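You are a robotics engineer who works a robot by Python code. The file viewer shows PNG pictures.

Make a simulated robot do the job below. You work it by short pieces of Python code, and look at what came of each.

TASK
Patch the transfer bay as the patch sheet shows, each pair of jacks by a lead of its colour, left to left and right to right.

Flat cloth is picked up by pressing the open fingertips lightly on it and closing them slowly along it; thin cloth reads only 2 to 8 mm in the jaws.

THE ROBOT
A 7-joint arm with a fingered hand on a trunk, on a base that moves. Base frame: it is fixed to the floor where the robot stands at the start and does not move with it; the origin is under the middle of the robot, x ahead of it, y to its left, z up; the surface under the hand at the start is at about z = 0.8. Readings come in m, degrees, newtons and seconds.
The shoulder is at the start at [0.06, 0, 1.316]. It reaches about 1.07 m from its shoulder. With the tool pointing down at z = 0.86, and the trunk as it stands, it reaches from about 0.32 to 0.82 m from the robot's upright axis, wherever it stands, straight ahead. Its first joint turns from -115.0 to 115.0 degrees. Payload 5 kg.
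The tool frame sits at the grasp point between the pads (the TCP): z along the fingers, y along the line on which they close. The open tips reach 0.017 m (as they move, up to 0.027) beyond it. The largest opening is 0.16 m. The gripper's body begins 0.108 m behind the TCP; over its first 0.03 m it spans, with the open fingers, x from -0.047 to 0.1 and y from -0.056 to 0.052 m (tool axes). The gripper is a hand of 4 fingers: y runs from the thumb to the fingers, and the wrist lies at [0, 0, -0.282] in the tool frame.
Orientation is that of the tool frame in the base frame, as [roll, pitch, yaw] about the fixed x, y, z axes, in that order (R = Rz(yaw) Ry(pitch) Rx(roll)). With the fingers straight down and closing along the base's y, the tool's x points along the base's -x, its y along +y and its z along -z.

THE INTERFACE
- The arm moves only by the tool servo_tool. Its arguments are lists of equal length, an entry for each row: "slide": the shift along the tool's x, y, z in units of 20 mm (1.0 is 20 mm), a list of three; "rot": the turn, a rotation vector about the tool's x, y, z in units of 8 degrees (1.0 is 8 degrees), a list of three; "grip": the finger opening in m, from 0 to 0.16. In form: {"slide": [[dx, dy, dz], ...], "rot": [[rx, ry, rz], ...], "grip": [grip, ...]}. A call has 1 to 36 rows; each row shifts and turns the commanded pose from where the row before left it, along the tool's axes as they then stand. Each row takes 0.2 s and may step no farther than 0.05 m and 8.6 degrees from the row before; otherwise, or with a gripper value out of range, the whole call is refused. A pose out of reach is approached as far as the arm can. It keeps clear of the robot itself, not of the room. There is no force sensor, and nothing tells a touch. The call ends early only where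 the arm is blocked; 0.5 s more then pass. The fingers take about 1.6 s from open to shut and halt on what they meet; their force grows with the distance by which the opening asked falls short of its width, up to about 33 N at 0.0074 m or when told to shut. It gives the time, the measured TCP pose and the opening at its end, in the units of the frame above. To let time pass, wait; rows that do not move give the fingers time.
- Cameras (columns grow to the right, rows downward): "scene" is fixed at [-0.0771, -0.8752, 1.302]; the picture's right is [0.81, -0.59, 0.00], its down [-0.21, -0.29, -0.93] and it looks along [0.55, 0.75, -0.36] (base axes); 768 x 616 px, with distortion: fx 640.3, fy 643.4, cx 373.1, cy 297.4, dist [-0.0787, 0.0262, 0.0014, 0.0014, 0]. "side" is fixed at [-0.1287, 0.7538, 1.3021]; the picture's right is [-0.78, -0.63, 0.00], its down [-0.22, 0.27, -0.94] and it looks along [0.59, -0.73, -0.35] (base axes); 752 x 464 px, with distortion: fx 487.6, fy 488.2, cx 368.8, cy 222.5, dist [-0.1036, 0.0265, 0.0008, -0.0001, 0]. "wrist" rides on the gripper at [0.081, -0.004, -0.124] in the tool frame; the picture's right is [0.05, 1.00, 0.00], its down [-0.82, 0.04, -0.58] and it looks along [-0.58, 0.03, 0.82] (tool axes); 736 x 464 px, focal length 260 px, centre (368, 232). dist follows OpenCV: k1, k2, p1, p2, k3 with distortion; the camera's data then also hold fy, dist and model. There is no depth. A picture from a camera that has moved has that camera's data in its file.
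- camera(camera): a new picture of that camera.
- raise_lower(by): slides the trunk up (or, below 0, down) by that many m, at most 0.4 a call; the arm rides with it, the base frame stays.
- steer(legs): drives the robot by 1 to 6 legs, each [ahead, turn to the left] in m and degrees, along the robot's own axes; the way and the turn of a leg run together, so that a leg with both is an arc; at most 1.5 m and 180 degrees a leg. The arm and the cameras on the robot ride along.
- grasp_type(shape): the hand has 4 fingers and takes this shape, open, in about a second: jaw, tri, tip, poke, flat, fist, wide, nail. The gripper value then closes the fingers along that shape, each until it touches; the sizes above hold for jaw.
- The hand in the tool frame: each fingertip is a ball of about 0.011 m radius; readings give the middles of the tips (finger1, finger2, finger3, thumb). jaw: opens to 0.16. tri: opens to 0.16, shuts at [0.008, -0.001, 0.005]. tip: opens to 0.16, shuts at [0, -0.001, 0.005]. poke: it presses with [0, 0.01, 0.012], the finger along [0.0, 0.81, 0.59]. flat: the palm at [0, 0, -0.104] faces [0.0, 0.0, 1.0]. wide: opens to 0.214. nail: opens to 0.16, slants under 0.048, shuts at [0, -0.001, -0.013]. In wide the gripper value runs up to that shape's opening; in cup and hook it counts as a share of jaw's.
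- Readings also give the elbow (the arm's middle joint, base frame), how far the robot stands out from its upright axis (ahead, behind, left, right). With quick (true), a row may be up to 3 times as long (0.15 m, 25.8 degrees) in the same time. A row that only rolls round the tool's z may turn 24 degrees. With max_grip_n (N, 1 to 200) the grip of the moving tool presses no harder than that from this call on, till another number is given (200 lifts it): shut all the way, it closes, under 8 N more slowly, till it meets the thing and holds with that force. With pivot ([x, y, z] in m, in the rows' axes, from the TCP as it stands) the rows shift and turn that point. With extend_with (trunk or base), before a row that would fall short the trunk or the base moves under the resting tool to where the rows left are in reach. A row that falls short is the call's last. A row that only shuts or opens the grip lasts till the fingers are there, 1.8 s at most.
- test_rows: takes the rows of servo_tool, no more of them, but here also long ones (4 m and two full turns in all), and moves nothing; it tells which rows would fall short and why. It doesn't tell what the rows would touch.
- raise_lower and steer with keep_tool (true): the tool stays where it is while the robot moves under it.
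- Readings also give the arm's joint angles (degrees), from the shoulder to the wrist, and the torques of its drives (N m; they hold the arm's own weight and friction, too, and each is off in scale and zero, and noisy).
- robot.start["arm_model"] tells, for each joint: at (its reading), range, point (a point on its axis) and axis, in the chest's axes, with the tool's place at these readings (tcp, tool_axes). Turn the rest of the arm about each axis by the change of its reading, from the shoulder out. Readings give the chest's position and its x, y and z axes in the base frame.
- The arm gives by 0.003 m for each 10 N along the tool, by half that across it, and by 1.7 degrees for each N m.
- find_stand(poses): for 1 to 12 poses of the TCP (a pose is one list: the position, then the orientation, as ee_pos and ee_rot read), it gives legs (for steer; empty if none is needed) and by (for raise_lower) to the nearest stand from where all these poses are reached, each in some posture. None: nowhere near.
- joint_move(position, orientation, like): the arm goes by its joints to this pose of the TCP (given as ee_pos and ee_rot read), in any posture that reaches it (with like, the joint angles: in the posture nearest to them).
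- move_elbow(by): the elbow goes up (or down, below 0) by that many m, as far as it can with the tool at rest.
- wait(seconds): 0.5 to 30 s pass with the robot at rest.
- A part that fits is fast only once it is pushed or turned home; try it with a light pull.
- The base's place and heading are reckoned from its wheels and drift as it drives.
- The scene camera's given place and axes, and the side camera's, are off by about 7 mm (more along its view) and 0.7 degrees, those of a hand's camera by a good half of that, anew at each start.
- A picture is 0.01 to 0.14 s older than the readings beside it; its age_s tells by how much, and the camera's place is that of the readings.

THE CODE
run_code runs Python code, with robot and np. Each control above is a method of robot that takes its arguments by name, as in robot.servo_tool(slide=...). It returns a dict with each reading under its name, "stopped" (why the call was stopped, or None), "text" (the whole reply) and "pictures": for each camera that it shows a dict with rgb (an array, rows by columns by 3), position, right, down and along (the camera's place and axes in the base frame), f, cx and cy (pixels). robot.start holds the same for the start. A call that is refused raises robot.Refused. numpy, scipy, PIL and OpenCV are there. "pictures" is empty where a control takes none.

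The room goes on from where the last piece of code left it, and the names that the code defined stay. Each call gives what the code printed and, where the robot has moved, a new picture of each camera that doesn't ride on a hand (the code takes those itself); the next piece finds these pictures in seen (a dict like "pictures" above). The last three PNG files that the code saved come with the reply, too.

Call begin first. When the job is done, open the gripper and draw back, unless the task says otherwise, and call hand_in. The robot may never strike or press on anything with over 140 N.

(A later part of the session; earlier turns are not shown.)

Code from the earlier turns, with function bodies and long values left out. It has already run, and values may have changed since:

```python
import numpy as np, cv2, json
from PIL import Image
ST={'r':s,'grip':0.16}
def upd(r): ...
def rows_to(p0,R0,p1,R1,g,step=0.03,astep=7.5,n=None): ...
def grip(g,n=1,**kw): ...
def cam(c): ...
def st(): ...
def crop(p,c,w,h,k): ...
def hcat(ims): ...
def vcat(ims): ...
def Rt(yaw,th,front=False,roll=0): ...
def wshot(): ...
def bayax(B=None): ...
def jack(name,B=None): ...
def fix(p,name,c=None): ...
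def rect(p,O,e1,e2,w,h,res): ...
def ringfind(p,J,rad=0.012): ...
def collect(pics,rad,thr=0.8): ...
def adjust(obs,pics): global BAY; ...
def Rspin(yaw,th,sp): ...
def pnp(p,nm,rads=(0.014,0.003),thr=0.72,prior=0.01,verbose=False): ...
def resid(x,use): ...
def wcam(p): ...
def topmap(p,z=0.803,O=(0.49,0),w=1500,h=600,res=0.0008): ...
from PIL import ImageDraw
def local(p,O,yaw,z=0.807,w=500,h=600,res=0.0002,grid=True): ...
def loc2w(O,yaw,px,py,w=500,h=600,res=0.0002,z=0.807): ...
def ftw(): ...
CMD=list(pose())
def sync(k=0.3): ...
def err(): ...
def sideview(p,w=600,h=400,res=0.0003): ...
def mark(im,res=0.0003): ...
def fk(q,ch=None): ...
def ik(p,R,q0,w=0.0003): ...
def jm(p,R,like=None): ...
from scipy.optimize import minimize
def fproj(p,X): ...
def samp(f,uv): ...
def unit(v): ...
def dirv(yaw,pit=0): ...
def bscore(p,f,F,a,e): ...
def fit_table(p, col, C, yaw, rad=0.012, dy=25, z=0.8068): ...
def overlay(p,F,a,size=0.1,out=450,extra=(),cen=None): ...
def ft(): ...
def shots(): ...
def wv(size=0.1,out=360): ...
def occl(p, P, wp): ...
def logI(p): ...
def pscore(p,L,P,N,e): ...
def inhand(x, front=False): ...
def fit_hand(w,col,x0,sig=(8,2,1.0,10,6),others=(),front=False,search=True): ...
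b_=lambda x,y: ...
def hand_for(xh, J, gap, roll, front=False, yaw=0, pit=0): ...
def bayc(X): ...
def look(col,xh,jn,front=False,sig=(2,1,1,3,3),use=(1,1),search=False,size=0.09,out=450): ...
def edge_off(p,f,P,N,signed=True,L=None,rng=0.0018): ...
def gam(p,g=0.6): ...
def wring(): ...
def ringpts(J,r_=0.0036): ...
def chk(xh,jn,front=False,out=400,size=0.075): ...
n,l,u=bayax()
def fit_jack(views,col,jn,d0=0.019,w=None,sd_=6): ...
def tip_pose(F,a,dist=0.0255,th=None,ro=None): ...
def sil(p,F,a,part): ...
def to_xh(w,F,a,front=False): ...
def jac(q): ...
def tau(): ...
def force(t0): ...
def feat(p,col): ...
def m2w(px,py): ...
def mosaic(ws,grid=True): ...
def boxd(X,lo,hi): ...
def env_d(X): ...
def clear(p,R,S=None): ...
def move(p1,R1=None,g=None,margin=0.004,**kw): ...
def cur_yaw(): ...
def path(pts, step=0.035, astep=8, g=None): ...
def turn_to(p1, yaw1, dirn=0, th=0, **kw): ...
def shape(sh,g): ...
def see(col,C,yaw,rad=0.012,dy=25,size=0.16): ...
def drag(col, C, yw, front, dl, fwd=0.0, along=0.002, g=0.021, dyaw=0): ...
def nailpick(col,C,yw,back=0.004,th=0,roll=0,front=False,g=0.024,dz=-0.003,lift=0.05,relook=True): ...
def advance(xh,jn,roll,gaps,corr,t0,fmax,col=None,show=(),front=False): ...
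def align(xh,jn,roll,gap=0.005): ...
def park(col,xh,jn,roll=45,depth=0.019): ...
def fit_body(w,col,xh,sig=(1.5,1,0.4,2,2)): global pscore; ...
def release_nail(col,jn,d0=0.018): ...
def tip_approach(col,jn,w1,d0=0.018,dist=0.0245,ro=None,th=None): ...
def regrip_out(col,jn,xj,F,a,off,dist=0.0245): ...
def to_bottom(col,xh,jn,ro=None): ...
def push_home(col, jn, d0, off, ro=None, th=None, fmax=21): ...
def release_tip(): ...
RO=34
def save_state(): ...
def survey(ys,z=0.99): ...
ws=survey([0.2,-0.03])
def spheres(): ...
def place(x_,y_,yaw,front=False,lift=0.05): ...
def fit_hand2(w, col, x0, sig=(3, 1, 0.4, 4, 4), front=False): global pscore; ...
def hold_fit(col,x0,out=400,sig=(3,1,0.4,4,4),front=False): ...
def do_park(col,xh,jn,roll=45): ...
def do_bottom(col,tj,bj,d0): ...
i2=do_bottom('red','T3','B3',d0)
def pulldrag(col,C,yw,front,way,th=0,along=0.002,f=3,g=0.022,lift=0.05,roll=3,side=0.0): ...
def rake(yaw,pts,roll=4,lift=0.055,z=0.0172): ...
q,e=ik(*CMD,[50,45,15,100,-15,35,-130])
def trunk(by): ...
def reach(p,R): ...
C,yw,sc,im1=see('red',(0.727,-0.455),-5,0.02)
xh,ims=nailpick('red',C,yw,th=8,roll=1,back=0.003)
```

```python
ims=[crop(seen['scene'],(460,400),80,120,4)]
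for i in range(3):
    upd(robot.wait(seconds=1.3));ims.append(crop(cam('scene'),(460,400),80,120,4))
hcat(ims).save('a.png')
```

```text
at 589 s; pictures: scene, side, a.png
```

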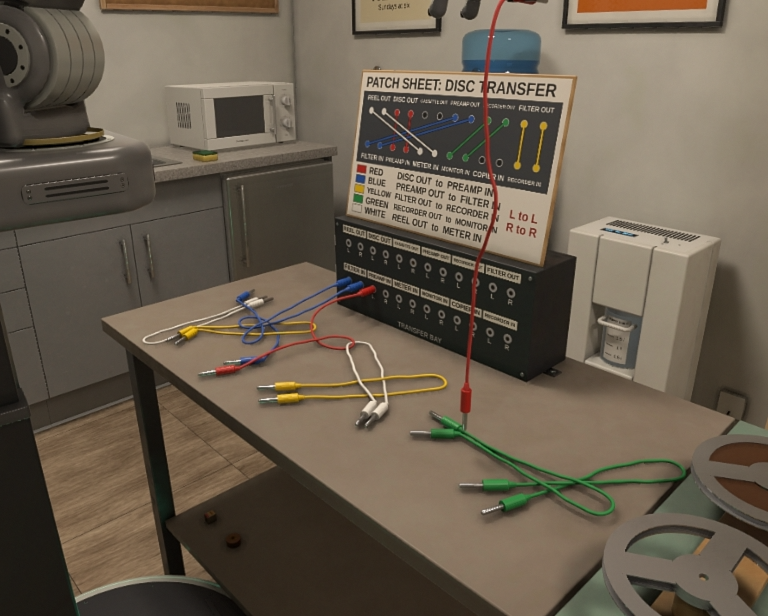

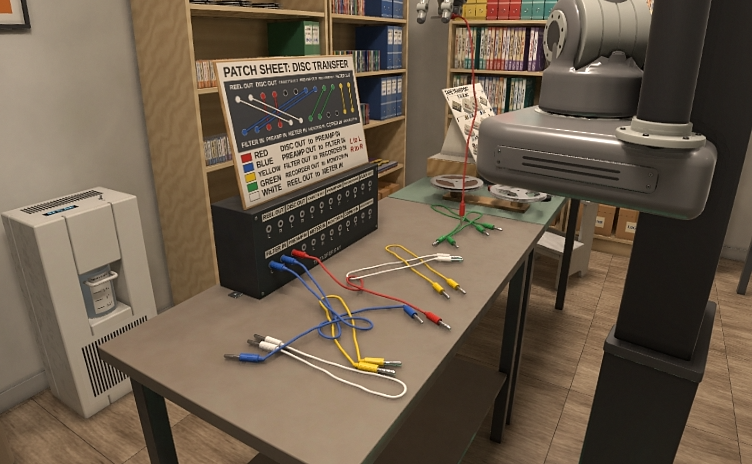

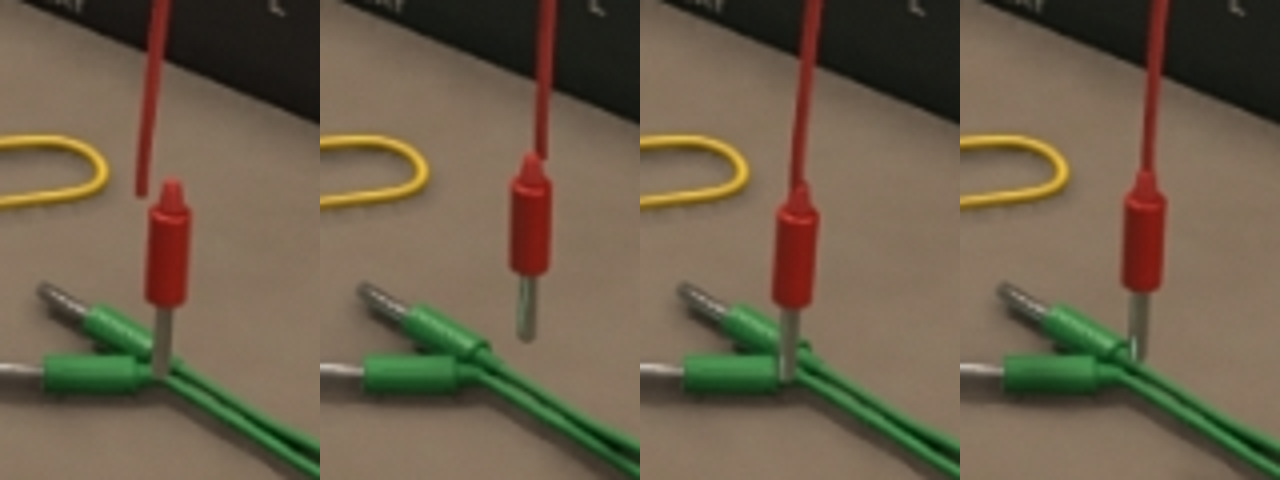

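```python
def laydown(end,via,final,zc=1.42):
    # end: TCP xy above which the loose plug is to touch; via: waypoints while sinking
    move([end[0],end[1],zc],Rt(7,0),step=0.012);upd(robot.wait(seconds=3))
    path([(p,Rt(7,0)) for p in [(end[0],end[1],1.335)]+via+[final]],step=0.015)
move([0.49,-0.33,1.42],step=0.015);move([0.48,0.10,1.42],step=0.014);st()
laydown((0.57,0.33),[(0.545,0.29,1.26),(0.50,0.22,1.13),(0.46,0.12,1.0)],(0.43,0.03,0.93));st();ft()
xh,im=hold_fit('red',xh);im.save('a.png')
```

```text
597.9 [0.4799, 0.1015, 1.4201] [179.9, 0.1, -173.1] g 0.0049 q [18.5, -0.5, 31.6, 96.1, -31.1, 101.6, -115.4] ch [0.0005, 0.0002, 1.3141]
616.0 [0.4322, 0.0296, 0.9301] [-179.9, 0.3, -173.1] g 0.0042 q [12.3, 40.0, 17.7, 132.6, -58.2, 16.3, -46.5] ch [-0.0, 0.0004, 1.3156]
t 616.0 w 0.0042 [  0.6  12.8 -11.1] [ -0.6 -17.1 -13.9] idle [29.5 94.   5.2] [-30.1  94.    5.9]
in hand [20.4 -2.5 -7.1  1.4 -0.4] 37.4 body only [20.4 -2.6 -7.3  9.1 -0.9] w 0.0042
at 616 s; pictures: scene, side, a.png
```

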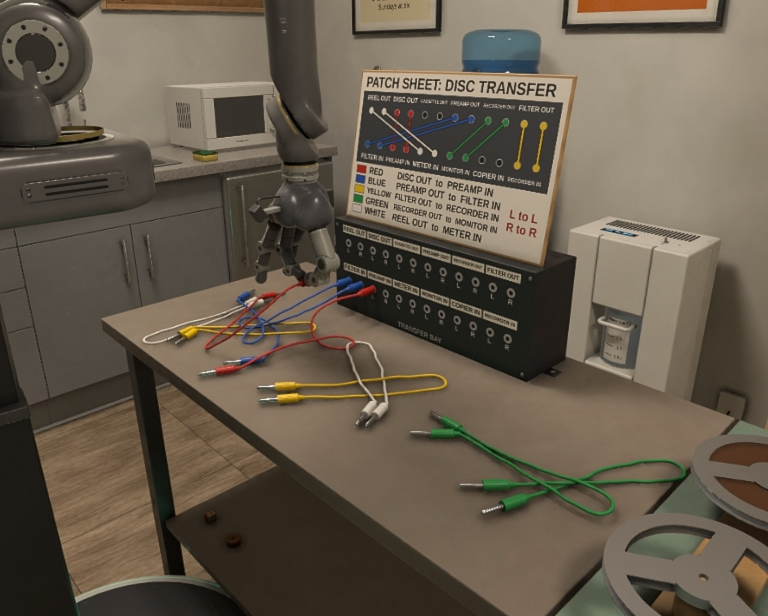

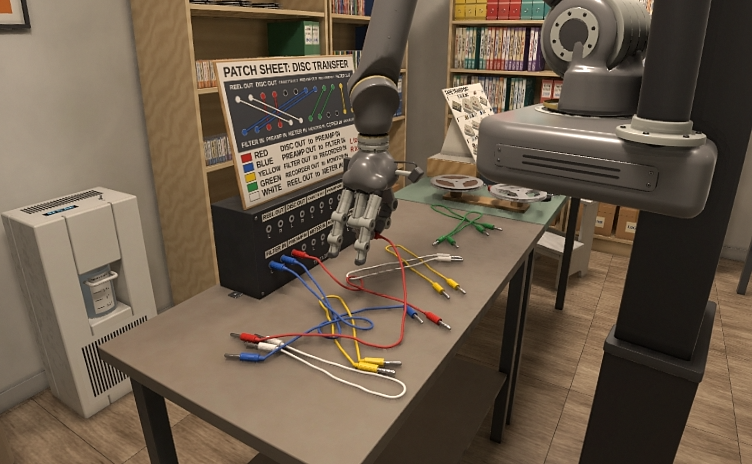

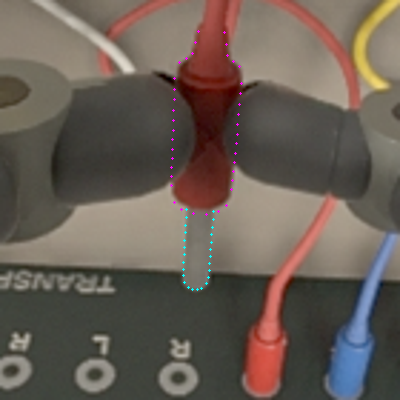

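```python
d0,ims=do_park('red',xh,'T4')
i2=do_bottom('red','T4','B4',d0);vcat([hcat(ims),hcat(i2)]).resize((1125,450)).save('a.png')
move([0.47,0.05,0.99],Rt(7,0))
ws=survey([0.25,0.0,-0.35]);st();mosaic(ws).save('b.png')
```

```text
nr 5 tip [-3.2 -1.   0.9] dir [0.1 0.1] err [ 1.8 -1.   1. ] w 0.004 [1.72, -23.07, 13.21, 0.44, 1.15, 0.63, 0.08]
body check [-0.9  0.2  0.1  1.5 -0.2] 17
1: tip [2.3 0.3 0.3] F [-1. -1. -0.] | 5: tip [5.6 0.5 0.2] F [ 0.  0. -1.] | 9: tip [ 8.6 -0.4  0.7] F [-5. -0. -1.]
Traceback (most recent call last):
  File "code56", line 2, in <module>
    d0,ims=do_park('red',xh,'T4')
           ~~~~~~~^^^^^^^^^^^^^^^
  File "code46", line 5, in do_park
    if not ok or d@n<0.0145: hcat(ims).save('a.png');raise RuntimeError('park failed')
                                                     ^^^^^^^^^^^^^^^^^^^^^^^^^^^^^^^^^
RuntimeError: park failed
at 622 s; pictures: scene, side, a.png
```

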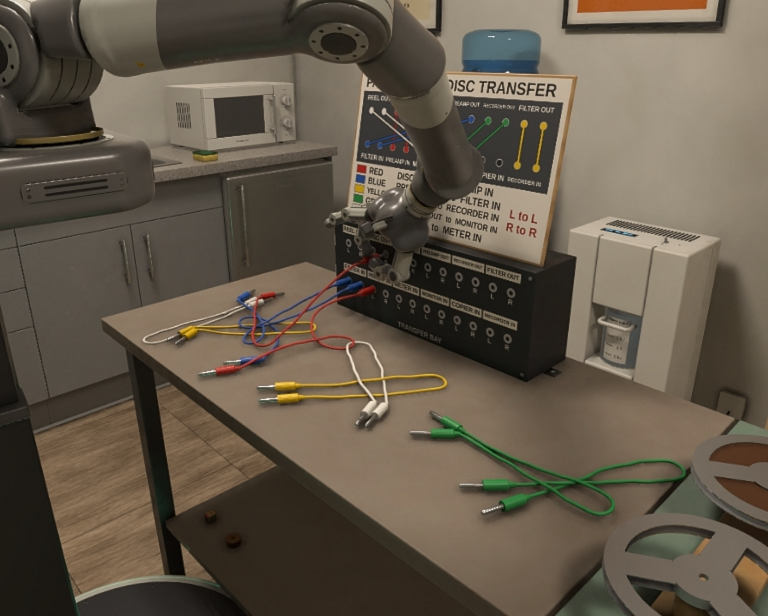

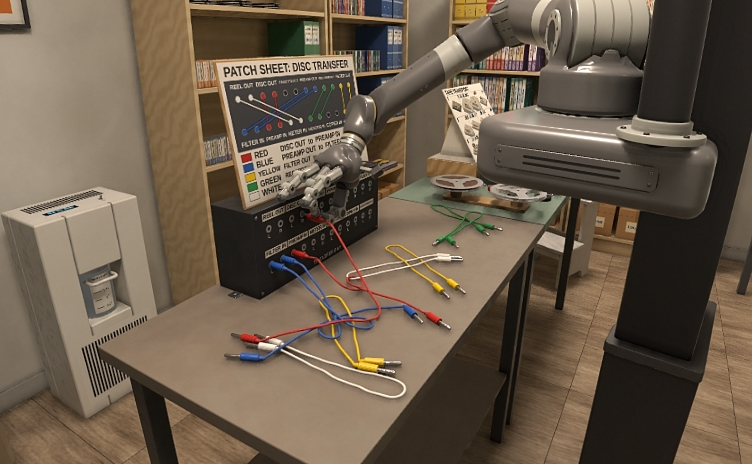

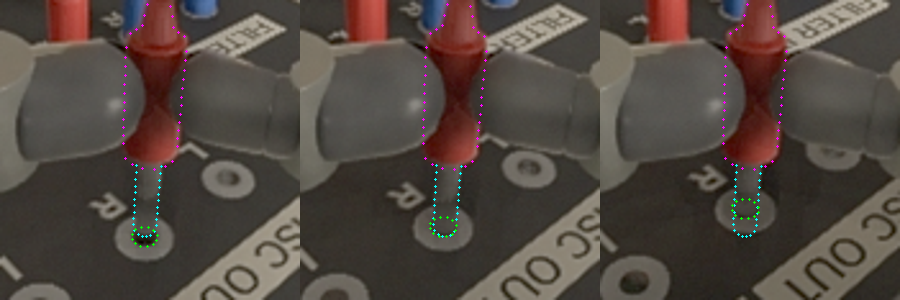

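```python
def park(col,xh,jn,roll=45,depth=0.019):
    corr,im,w=align(xh,jn,roll);t0=tau();ST['corr']=corr;ST['t0']=t0
    x,sco,_=fit_body(w,col,xh);print('body check',(x-xh).round(1),round(sco))
    ok,d,ims,w=advance(xh,jn,roll,[-0.001,-0.005,-0.009,-0.015,-depth-0.001],corr,t0,lambda dp:4.5 if dp<0.006 else 11,show=(-0.001,-0.009,-depth-0.001))
    return ok,d,[im]+ims,w
def to_bottom(col,xh,jn,ro=None):
    ro=RO if ro is None else ro
    P,R=hand_for(xh,jack(jn),0.016,ro);move(P,R,step=0.015,k=0.3)
    corr,im,w=align(xh,jn,ro);t0=tau();ST['corr']=corr;ST['t0']=t0
    x,sco,_=fit_body(w,col,xh,sig=(0.3,1,1,1.2,1.2));print('body check',(x-xh).round(1),round(sco))
    ok,d,ims,w=advance(xh,jn,ro,[-0.001,-0.005,-0.009,-0.015,-0.019],corr,t0,lambda dp:5.5 if dp<0.006 else 12,show=(-0.009,))
    return ok,d,[im]+ims,w
t0=tau();ims=[]
for k_ in range(2):
    move(CMD[0]+n*0.0055,step=0.0025,margin=-0.02);d,im,w=chk(xh,'T4',out=300);print(bayc(force(t0))/1000);ims.append(im)
assert d@n>0.015
i2=do_bottom('red','T4','B4',d@n);vcat([hcat(ims),hcat(i2)]).resize((1125,450)).save('a.png')
move([0.47,0.05,0.99],Rt(7,0))
ws=survey([0.25,0.0,-0.35]);st();mosaic(ws).save('b.png')
```

```text
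nr 0 tip [12.4  0.5  0.2] dir [0.  0.1] err [-2.5 -1.6  1.4] w 0.0038 [-0.06, -24.95, 16.93, -3.11, 1.76, -1.4, 0.02]
[-5.3132 -1.384   0.5495]
nr 6 tip [15.8 -0.6  0.7] dir [-0.   0.1] err [-4.1 -2.7  1.9] w 0.0039 [-1.19, -23.96, 16.93, -3.5, 1.74, -1.51, -0.02]
[-6.0189 -2.479   1.8857]
parked [15.9 -0.8  1.3] 52 off [ 0.8 -0.3  0.8] 15
regrip [23.9 -0.7  4.7 50.  -0.9] w 0.0122
pull [ 2.  1. -0.] after [-0.  -0.1  0.2 -0.6 -0.2] 15
nr 9 tip [-4.1  0.2  0.3] dir [-0.1  0.2] err [ 2.2  0.8 -1.2] w 0.0121 [0.95, -19.47, 9.87, 5.56, -0.55, -0.83, 0.15]
body check [-0.  -0.   0.1 -0.3 -0.1] 13
1: tip [ 2.  -0.1  0.8] F [-2. -1.  2.] | 5: tip [ 5.9 -0.6  1.1] F [-3. -1.  2.] | 9: tip [ 9.4 -0.2  1.3] F [-2. -1.  1.] | 15: tip [14.2  0.3  0.7] F [-6. -1.  2.] | 19: tip [17.9  0.8  0.3] F [-6. -2.  1.]
26: [-52.9  -0.8  -0.1] F [-13.  -1.   1.] w 5.3 | 32: [-46.7  -0.7   0. ] F [-13.  -2.   2.] w 6.5 | 37: [-41.2  -0.6  -0. ] F [-15.  -2.   4.] w 6.4 | 40: [-40.1  -0.1   0.6] F [-17.  -1.   3.] w 6.4 | 42: [-39.6  -0.1   0.4] F [-22.  -2.   2.] w 7.0
HOME? B4 [29.3 -0.2 -1.4] 19
659.6 [0.5389, 0.0151, 0.9343] [168.9, 24.6, -177.5] g 0.0216 q [30.6, 46.4, 24.5, 131.8, 1.7, -17.9, -103.9] ch [-0.0014, -0.0017, 1.3157]
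669.8 [0.547, -0.3503, 0.9917] [179.9, 8.8, -172.7] g 0.1594 q [45.2, 45.4, 8.6, 98.2, -8.3, 35.3, -146.3] ch [0.0001, -0.0002, 1.3172]
at 670 s; pictures: scene, side, a.png, b.png
```

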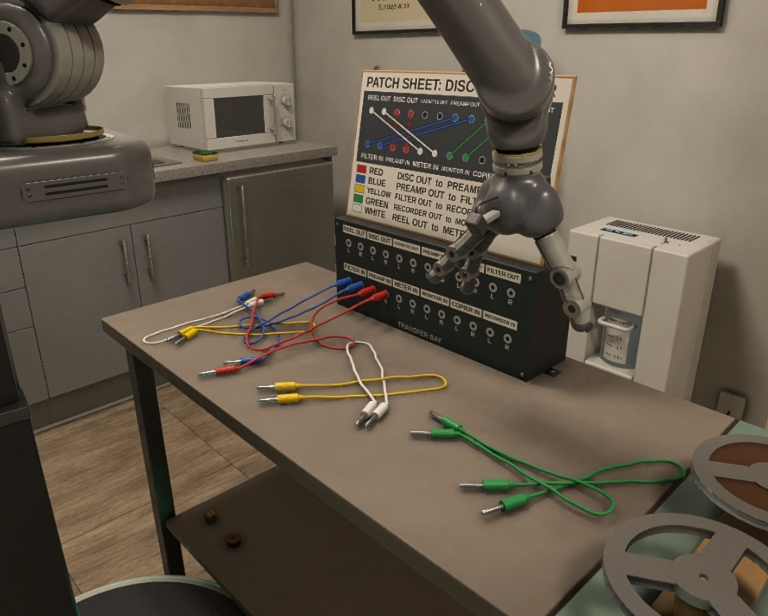

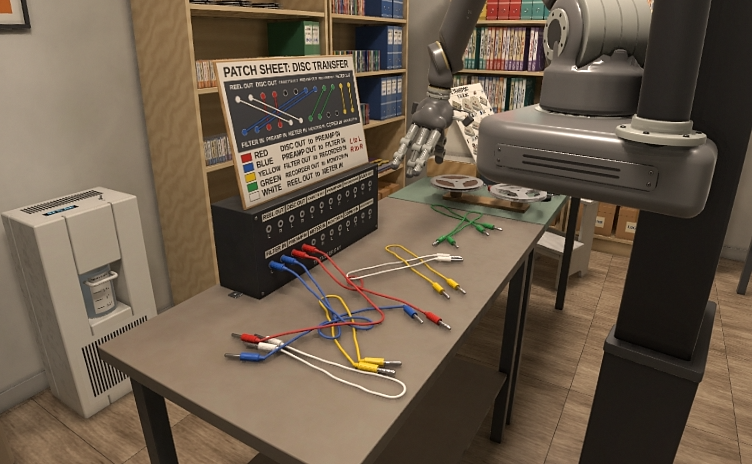

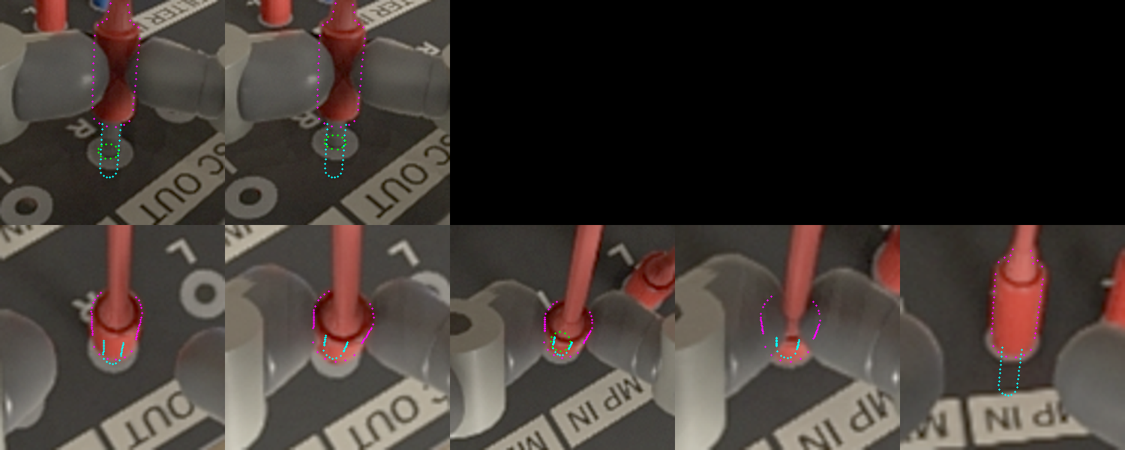

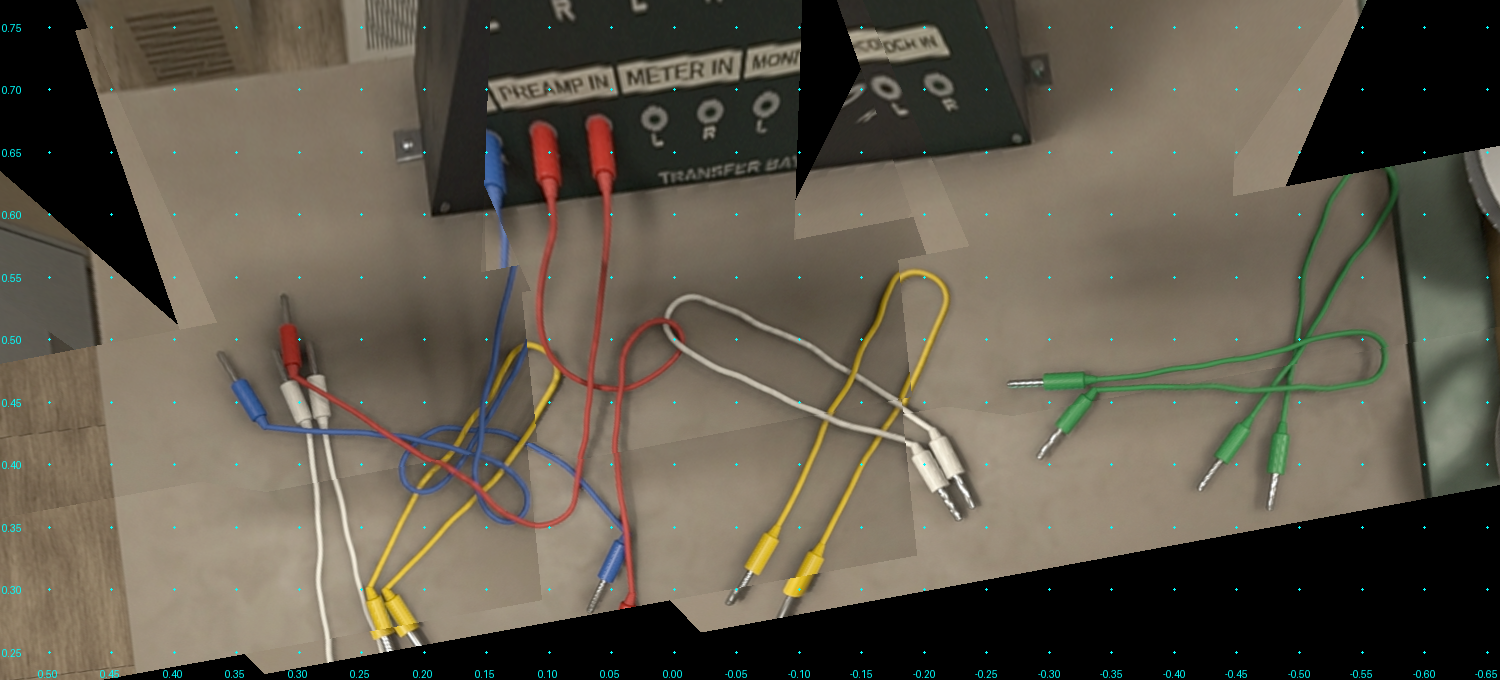

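```python
def view(c=None,size=0.3,res=0.0006,yaw=0):
    w=wcam(wshot());c=w['tp'] if c is None else c
    N=int(size/res);im=Image.fromarray(rect(gam(w,0.7),np.array([c[0],c[1],0.805]),np.array([0,-1.,0]),np.array([-1.,0,0]),N,N,res));d=ImageDraw.Draw(im)
    for xx_ in np.arange(0.2,0.8,0.05):
        py=(c[0]-xx_)/res+(N-1)/2;d.text((2,py-5),'%.2f'%xx_,fill=(0,255,255))
        for yy_ in np.arange(-0.65,0.52,0.05):
            px=(c[1]-yy_)/res+(N-1)/2;d.ellipse((px-1,py-1,px+1,py+1),fill=(0,255,255));d.text((px-12,N-12),'%.2f'%yy_,fill=(0,255,255))
    return im,w
def over(c,z=0.93,size=0.3):
    # stand so that the camera looks down on c with the fingers out of the way
    y=cur_yaw();P=np.array([c[0],c[1],z])+dirv(y)*0.065
    move(P,Rt(y,0));return view(c,size)
move([0.45,-0.2,0.92],Rt(0,0));st()
rake(0,[(0.443,-0.160),(0.475,-0.185),(0.505,-0.205)],roll=7,z=0.0148)
im,w=over((0.43,-0.2));im.save('a.png')
```

```text
671.7 [0.4509, -0.2005, 0.9213] [-179.7, 0.0, 179.8] g 0.1594 q [26.2, 43.0, -0.8, 121.2, -3.6, 18.1, -122.2] ch [0.001, 0.0001, 1.3151]
down [0.7 0.2 2.3] [0.1 1.4 0.4]
at 681 s; pictures: scene, side, a.png
```

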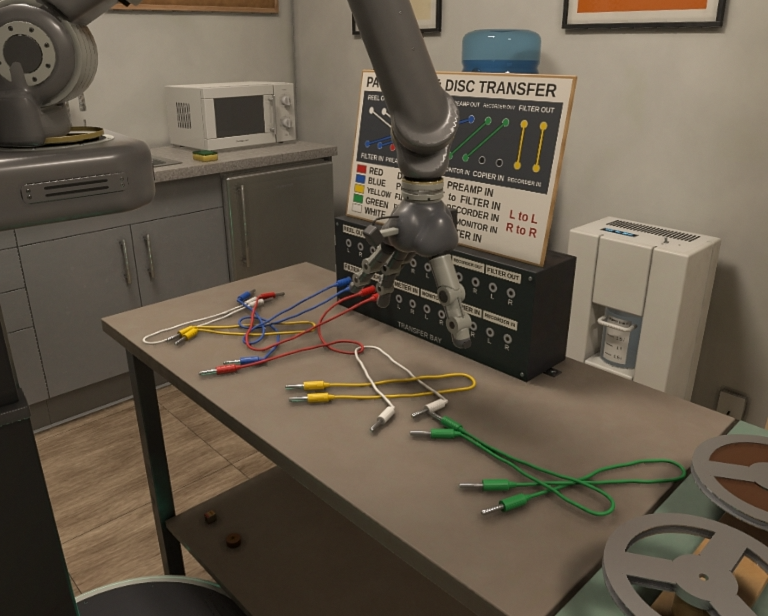

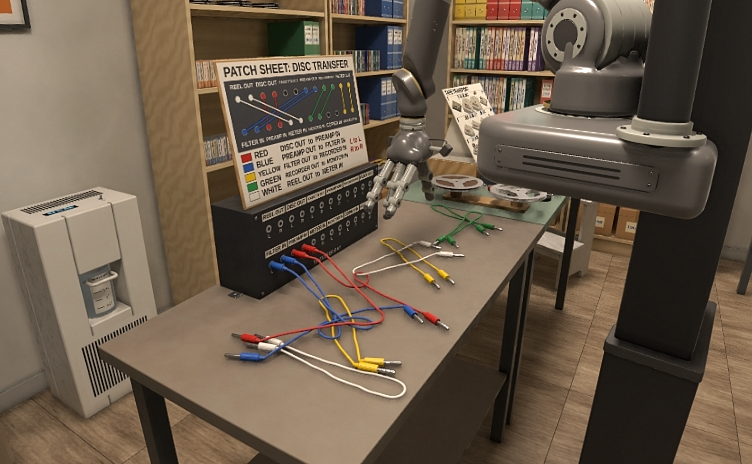

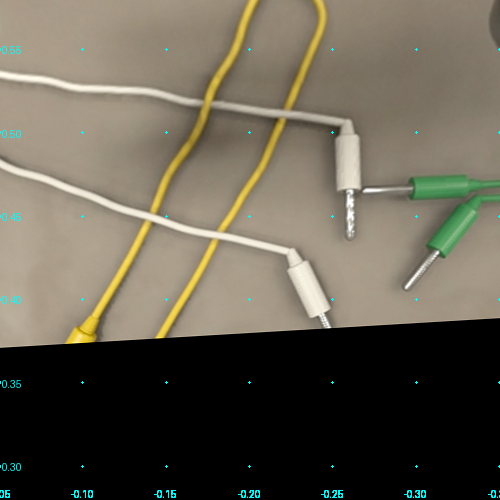

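```python
C,yw,sc=fit_table(w,'white',(0.408,-0.236),208);print(C,yw,sc)
grip(0.022);turn_to([0.41,-0.235,0.88],yw,-1);st()
C,yw,sc,im0=see('white',C,yw)
C,yw,sc,im1=pulldrag('white',C,yw,False,[(0.37,-0.235,yw-12)])
move(CMD[0]+[0.02,0,0.04]);shape('nail',0.024)
xh,ims=nailpick('white',C,yw);hcat([im0,im1]+ims).save('a.png');st()
```

```text
[ 0.4066 -0.2349  0.8068] 205.79223937596345 0.9009541273117065
688.1 [0.4113, -0.2348, 0.8805] [-179.8, -0.2, 25.6] g 0.0213 q [11.6, 52.0, -23.9, 121.7, 59.6, 24.0, -32.7] ch [0.0009, -0.0004, 1.3157]
plug white [ 0.4067 -0.2335  0.8068] 205.5 score 0.8
down [ 0.3 -0.6  1.4] [ 0.2 -1.6 -1.3]
w 0.0022 [ 0.2 -0.4  1.9]
w 0.0019 [ 1.  -0.6  1.8] [ 2.2 -2.7 -2.4]
plug white [ 0.3707 -0.2344  0.8068] 196.3 score 0.87
plug white [ 0.3708 -0.2314  0.8068] 196.1 score 0.87
down z 0.7989 [1.1 0.3 1.9] [-0.9 -1.1  0.5] [0.8105 0.8107 0.8143 0.813 ]
shut 0.0137
lift 0.0077
t 708.1 w 0.0068 [  0.3  11.9 -12.3] [ -0.6 -16.9 -13.9] idle [ 29.9 106.9  -0.8] [-29.5  95.2   4.6]
in hand [20.6 -1.3 -7.4  3.3  2.9] 14.6 body only [20.8 -1.4 -7.4 -1.6  3.5] w 0.0068
708.1 [0.3768, -0.2334, 0.8515] [-180.0, -0.2, 15.9] g 0.0068 q [24.5, 53.1, -12.1, 124.6, 70.8, 11.6, -34.2] ch [0.0005, 0.0005, 1.3163]
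at 708 s; pictures: scene, side, a.png
```

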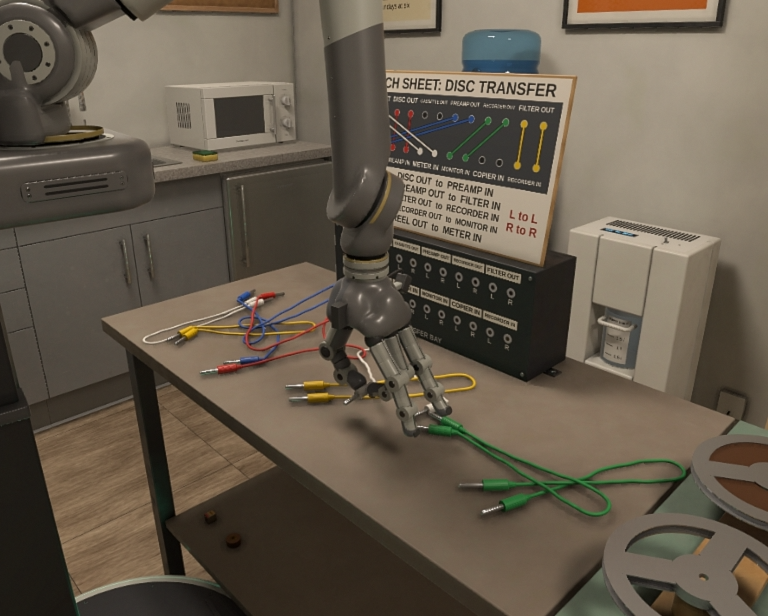

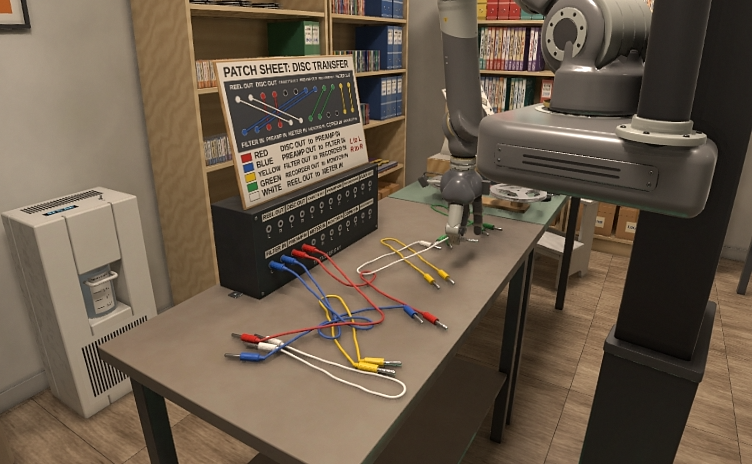

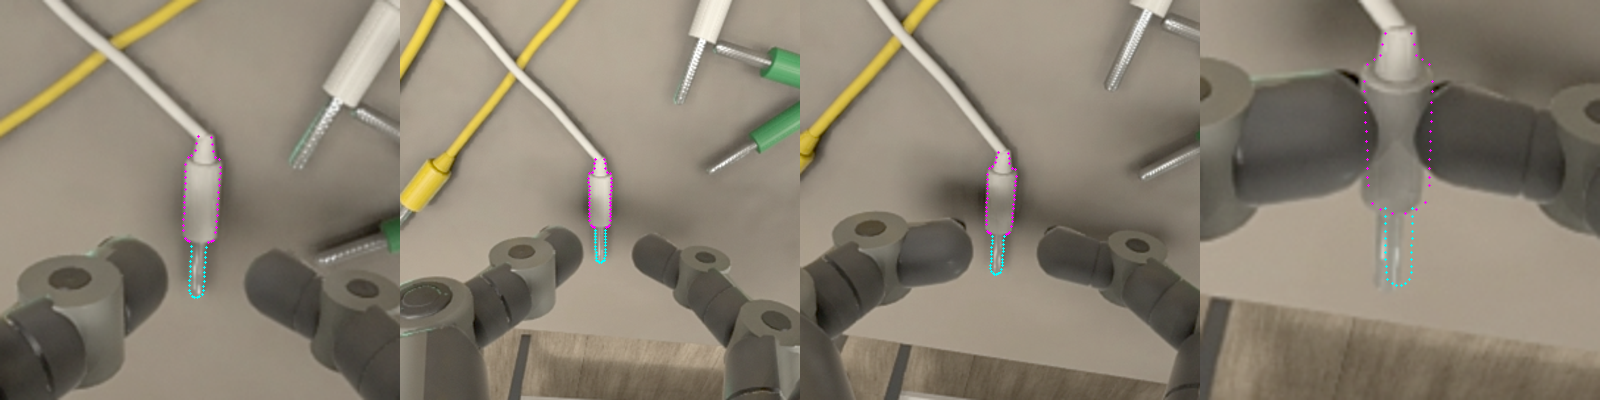

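```python
def _pscore(p,L,P,N,e):
    g=lambda t:np.stack([samp(L[...,c],fproj(p,P+N*t)) for c in range(3)],1)
    i1,o1,o2=g(-e),g(e),g(e+0.0015)
    def mag(d):
        m=d.mean(1);return np.sqrt(m**2+9*((d-m[:,None])**2).sum(1))/0.25
    a_,b_=mag(i1-o1),mag(o1-o2)
    return 1.5*(a_/(1+a_)-0.6*b_/(1+b_))
pscore=_pscore
def fit_hand3(w,col,x0,sig=(3,1,0.4,4,4),front=False):
    x0=np.array(x0,float);sig=np.array(sig,float);f=feat(w,col);L=logI(w)
    def world(x):
        F,a=inhand(x,front);return w['tp']+w['tR']@F,w['tR']@a
    def visi(x):
        F,a=world(x);return occl(w,sil(w,F,a,'body')[0],w),occl(w,sil(w,F,a,'pin')[0],w)
    wb=np.ones(40);wb[24:34]=2;wq=np.ones(26);wq[20:]=2.5
    def cost(x,e,vis):
        F,a=world(x);P,N=sil(w,F,a,'body')
        b=_pscore(w,L,P,N,e) if col=='white' else np.clip(samp(f,fproj(w,P-N*e))-samp(f,fproj(w,P+N*e)),-.5,1)
        P,N=sil(w,F,a,'pin');q=_pscore(w,L,P,N,e)
        return -(b*wb)[vis[0]].sum()-(q*wq)[vis[1]].sum()+0.5*(((x-x0)/sig)**2).sum()
    vis=visi(x0);cand=[x0+np.array([d,0,0,t,y]) for d in np.linspace(-1.5,1.5,7)*sig[0] for t in np.linspace(-1.5,1.5,7)*sig[3] for y in np.linspace(-1.5,1.5,9)*sig[4]]
    cs=[cost(c,0.0012,vis) for c in cand];res_=[]
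    for i in np.argsort(cs)[:3]:
        x=cand[i];o=minimize(cost,x,args=(0.0007,vis),method='Nelder-Mead',options=dict(initial_simplex=np.vstack([x,x+np.diag([.7,.5,.3,1.5,1])]),xatol=0.03,fatol=0.005,maxfev=300));res_.append((o.fun,list(o.x)))
    fun,x=min(res_);x=np.array(x);return x,-fun,world(x)
def hold_fit(col,x0,out=400,sig=(2.5,0.8,0.4,4,4),front=False):
    w=wcam(wshot());x,sco,(F,a)=fit_hand3(w,col,x0,sig,front);print('in hand',x.round(1),round(sco,1),'w',ST['r']['grip_width'])
    return x,overlay(gam(w),F,a,0.08,out,cen=F+a*0.003)
XH0=np.array([20,-2,-7.3,1,0])
xh,im0=hold_fit('white',XH0)
move([0.40,-0.17,0.92],step=0.02);turn_to([0.45,-0.08,0.94],7,1,astep=7);st()
xh,im1=hold_fit('white',XH0)
move([0.50,-0.06,0.94]);xh2,im2=hold_fit('white',XH0);hcat([im0,im1,im2]).save('a.png')
```

```text
in hand [20.9 -2.2 -7.4  0.3  0.3] 31.0 w 0.0068
715.6 [0.4508, -0.08, 0.9393] [-179.9, -0.3, -173.2] g 0.0068 q [14.2, 38.2, 2.9, 128.4, -12.4, 15.9, -104.5] ch [-0.0011, 0.0004, 1.3166]
in hand [21.2 -2.2 -7.4  0.2  0.5] 38.9 w 0.0068
in hand [21.7 -2.  -7.4  1.1  0.1] 43.7 w 0.0068
at 717 s; pictures: scene, side, a.png
```

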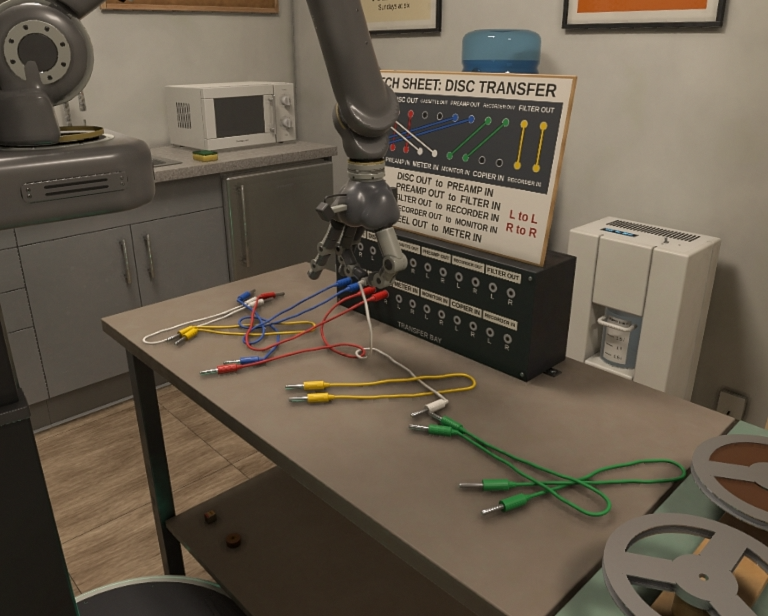

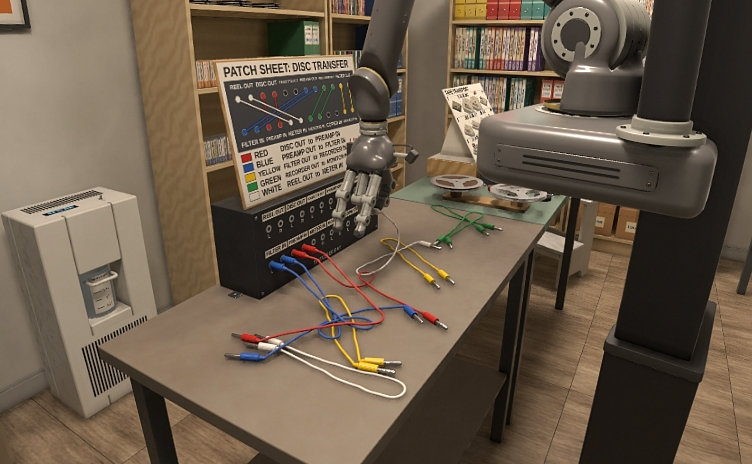

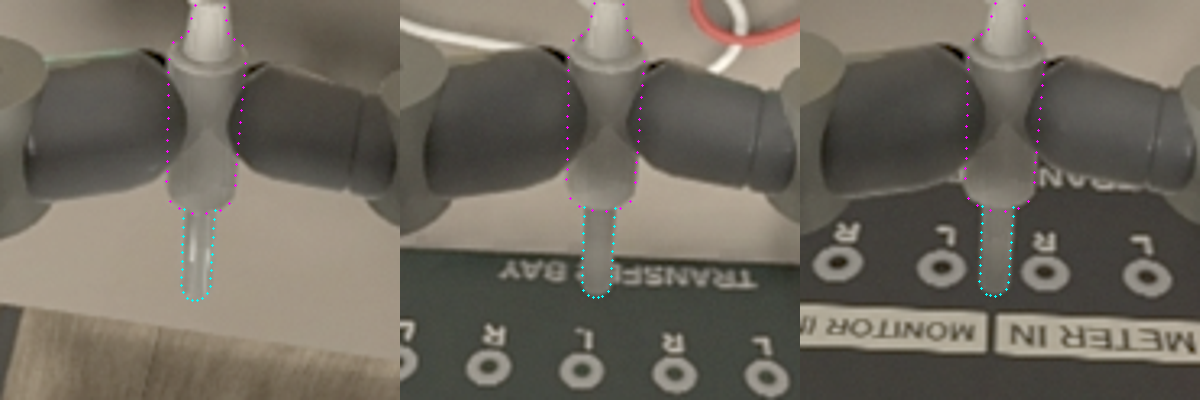

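```python
xh=(xh+xh2)/2
d0,ims=do_park('white',xh,'T6',48)
i2=do_bottom('white','T6','B5',d0);vcat([hcat(ims),hcat(i2)]).resize((1125,450)).save('a.png')
move([0.47,-0.05,0.97],Rt(7,0),g=0.16);im,w=over((0.45,-0.2),0.96,0.36);im.save('b.png')
```

```text
nr 7 tip [-4.8 -0.5 -0.6] dir [-0.   0.1] err [ 0.2 -0.7 -0.5] w 0.0067 [1.21, -26.69, 8.69, -2.34, 1.12, 1.29, 0.06]
body check [-0.7  0.1 -0.1  0.6 -0.3] 22
1: tip [1.  0.1 0.6] F [ 0.  0. -0.] | 5: tip [ 4.7 -0.1  0.2] F [-0.  1. -0.] | 9: tip [ 9.2 -0.5  0.8] F [-0.  1. -1.] | 15: tip [12.7 -0.1  0.3] F [-3.  1. -1.] | 20: tip [19.  -0.6  0.7] F [-4.  1. -2.]
parked [17.2 -0.5 -0.2] 75 off [ 0.2  0.2 -0.1] 15
regrip [24.7 -0.6  4.4 50.1 -0.4] w 0.0108
pull [ 3.  0. -0.] after [ 0.  -0.1  0.2 -0.7 -0.6] 19
nr 8 tip [-6.1  0.9  0.1] dir [-0. -0.] err [-1.7 -0.4  0.3] w 0.0108 [1.42, -16.13, 11.95, 7.61, -0.28, 0.44, 0.12]
body check [-0.  -0.   0.1 -0.6 -0.3] 21
1: tip [ 0.7 -0.6 -0.3] F [-4. -2.  2.] | 5: tip [ 5.6 -0.1  0.4] F [0. 0. 0.] | 9: tip [ 8.8 -1.2  0.2] F [-2. -0.  2.] | 15: tip [12.7 -0.8  0.2] F [-5.  0.  0.] | 19: tip [16.6 -0.6  0.1] F [-4. -0.  1.]
26: [-50.8  -0.4   0.3] F [-11.   0.  -1.] w 5.9 | 32: [-43.2  -0.6   0.4] F [-10.  -1.   1.] w 5.4 | 37: [-40.8  -1.   -0.3] F [-11.   0.  -2.] w 7.1 | 40: [-40.2  -0.9  -0.5] F [-19.  -1.  -1.] w 7.2 | 42: [-39.9  -0.9  -0.1] F [-22.  -1.  -3.] w 6.7
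HOME? B5 [30.4 -0.  -0.9] 49
760.2 [0.542, -0.0222, 0.9344] [169.0, 24.7, -177.9] g 0.0221 q [46.9, 50.9, 36.2, 130.7, 29.2, -16.4, -142.1] ch [0.0001, -0.0017, 1.3129]
at 763 s; pictures: scene, side, a.png, b.png
```

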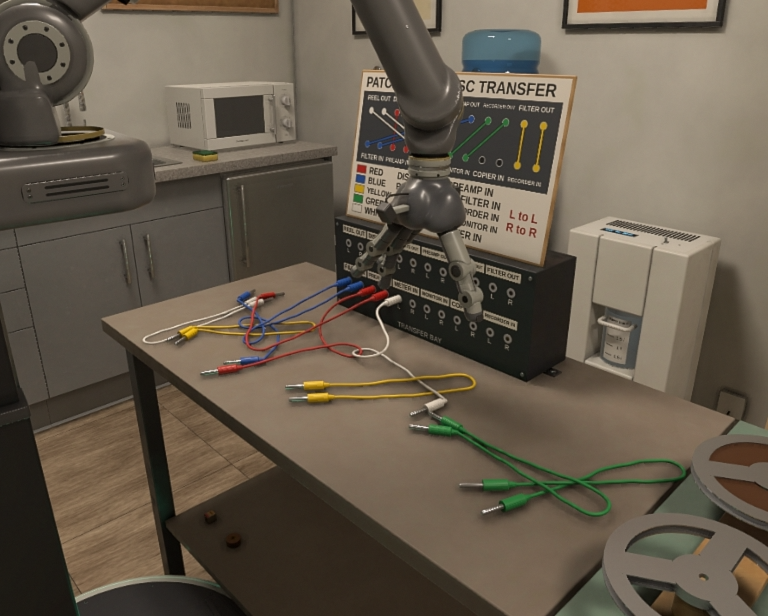

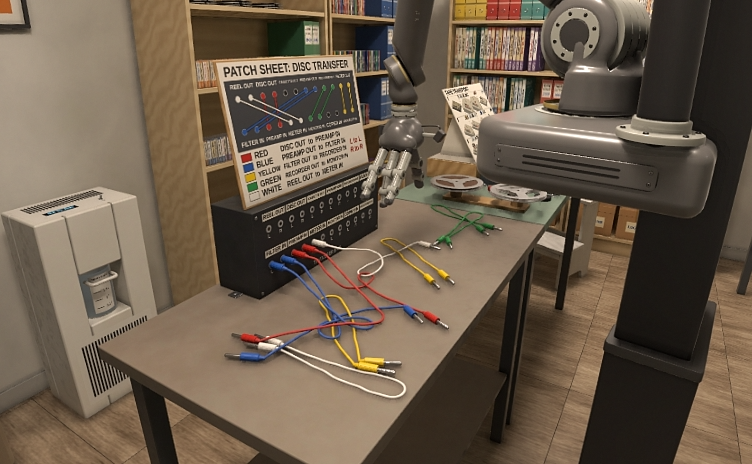

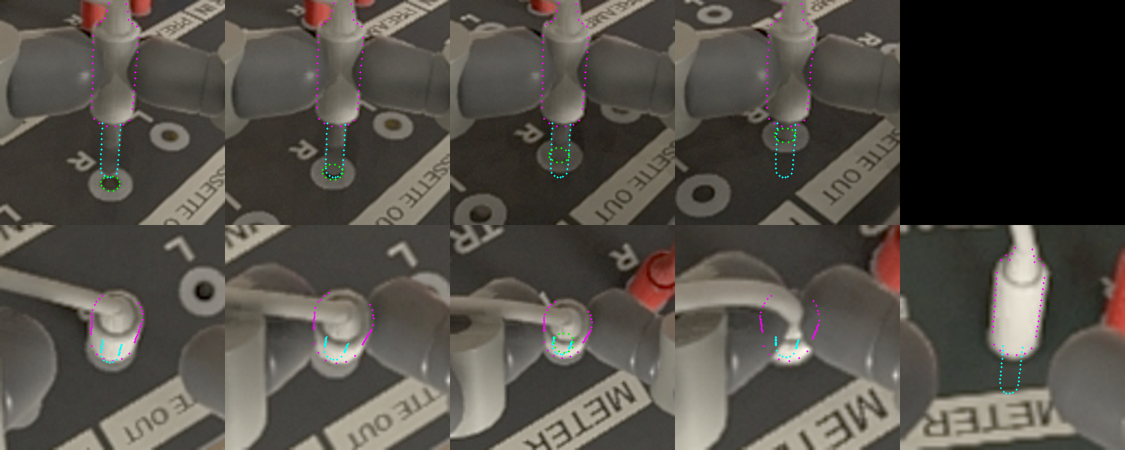

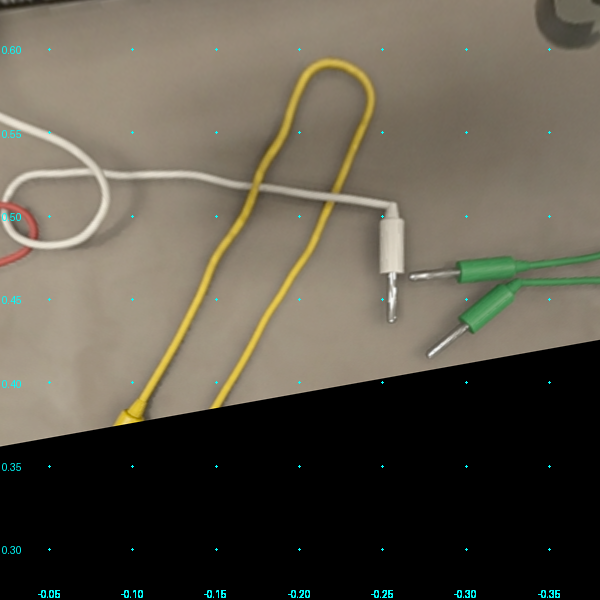

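```python
move([0.45,-0.22,0.93]);shape('nail',0.022);turn_to([0.47,-0.25,0.90],180,-1);st()
xh,ims=nailpick('white',np.array([0.483,-0.256,0.8068]),180,back=0.0055,g=0.022,roll=0.5)
move([0.44,-0.20,0.92],step=0.015);turn_to([0.42,-0.05,0.98],7,1,astep=7,step=0.015);st()
xh,im=hold_fit('white',xh);hcat(ims+[im]).save('a.png')
```

```text
773.4 [0.4707, -0.25, 0.9005] [-179.8, 0.0, 0.0] g 0.0218 q [-9.1, 64.6, -48.5, 112.4, 62.2, 51.6, -11.1] ch [0.001, 0.0008, 1.3152]
plug white [ 0.4795 -0.2546  0.8068] 179.8 score 0.83
down z 0.7981 [ 1.4 -0.5  1.1] [ 0.3 -0.   1.6] [0.8131 0.8103 0.8124 0.8114]
shut 0.0113
lift 0.0078
t 781.4 w 0.0039 [  0.   11.4 -11.1] [ -0.3 -16.8 -14. ] idle [29.7 95.1  3.6] [-30.3  96.1   4.8]
in hand [17.7 -1.9 -7.4  1.3 -1.5] 29.1 w 0.0039
789.4 [0.4211, -0.0514, 0.9798] [180.0, -0.2, -172.8] g 0.0038 q [-6.8, 30.9, -15.9, 135.4, 24.2, 19.5, -137.1] ch [0.0015, 0.0006, 1.3152]
in hand [16.7 -2.4 -7.3 -0.5 -0.7] 37.2 w 0.0038
at 789 s; pictures: scene, side, a.png
```

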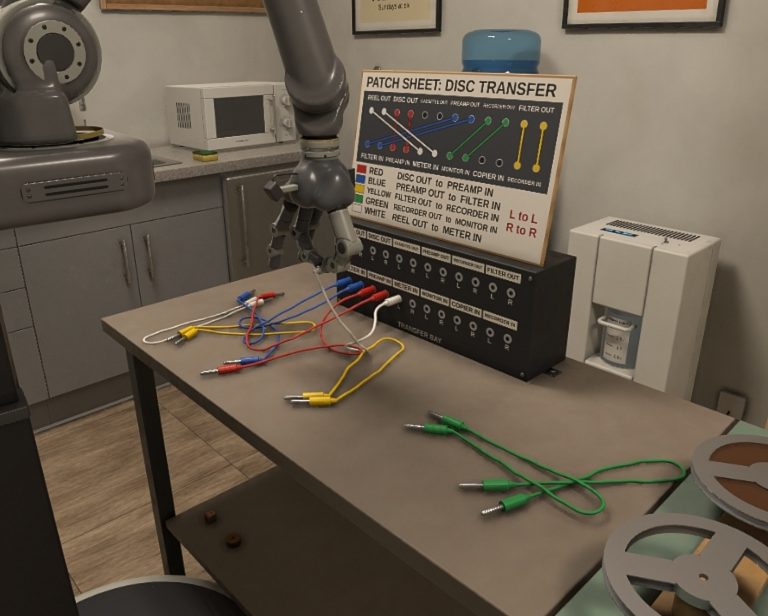

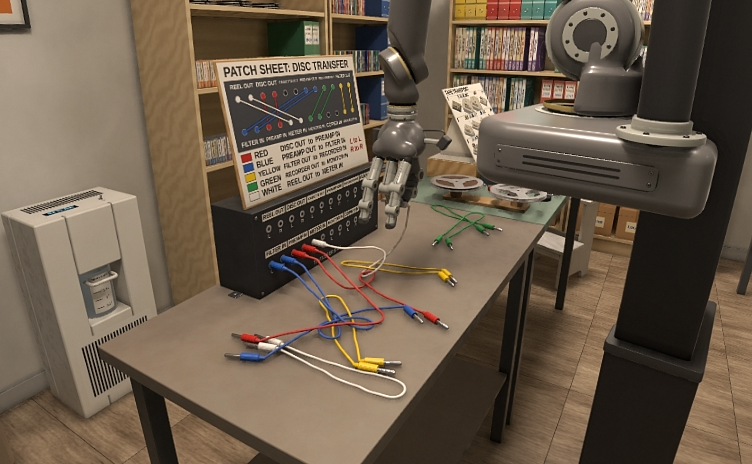

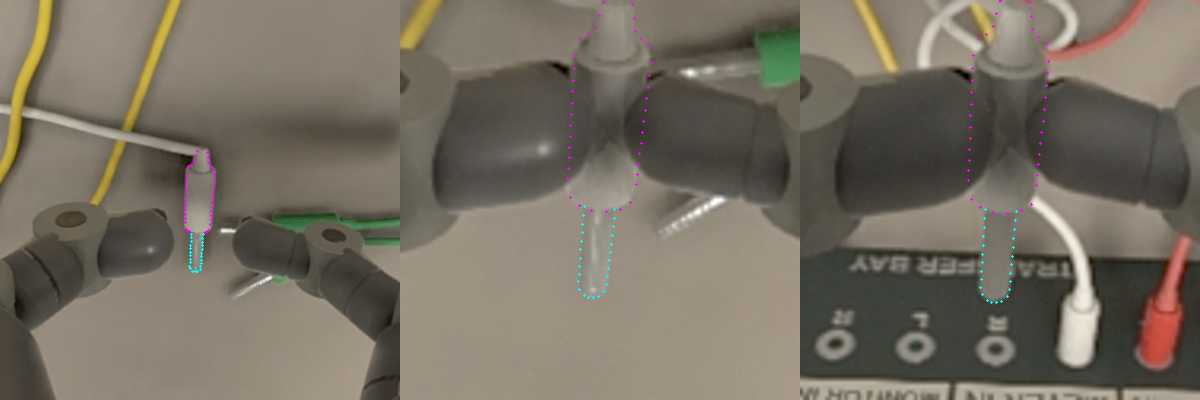

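```python
def zprior(): return float(np.clip(-7.3+0.7*(6.2-ST['r']['grip_width']*1000),-7.6,-4.5))
move([0.42,0.0,0.98],Rt(-34,0),step=0.02)
w,sc_,sd=shots();ims=[]
for zz in(-7.3,-5.6,-4):
    x,sco,(F,a)=fit_hand3(w,'white',[19,-2.2,zz,0,0],(2.5,0.8,0.1,4,3));
    L=logI(sc_);P,N=sil(sc_,F,a,'pin');print(x.round(1),round(sco,1),[round(_pscore(sc_,L,P+[0,0,dz],N,0.0015).sum(),1) for dz in np.arange(-3,3.1,1)/1000])
    ims.append(overlay(gam(sc_),F,a,0.08,400,cen=F+a*0.01))
hcat(ims+[overlay(gam(w),F,a,0.08,400)]).save('a.png')
```

```text
[17.4 -2.4 -7.3  1.6 -1.1] 37.4 [np.float32(18.6), np.float32(16.6), np.float32(11.6), np.float32(7.6), np.float32(4.8), np.float32(8.0), np.float32(10.0)]
[18.5 -2.4 -5.6  0.9 -0.7] 37.3 [np.float32(16.8), np.float32(19.0), np.float32(17.9), np.float32(13.3), np.float32(8.8), np.float32(5.3), np.float32(7.6)]
[19.2 -2.2 -4.  -0.6 -1.1] 36.2 [np.float32(13.3), np.float32(18.4), np.float32(19.4), np.float32(17.4), np.float32(12.0), np.float32(6.6), np.float32(6.9)]
at 791 s; pictures: scene, side, a.png
```

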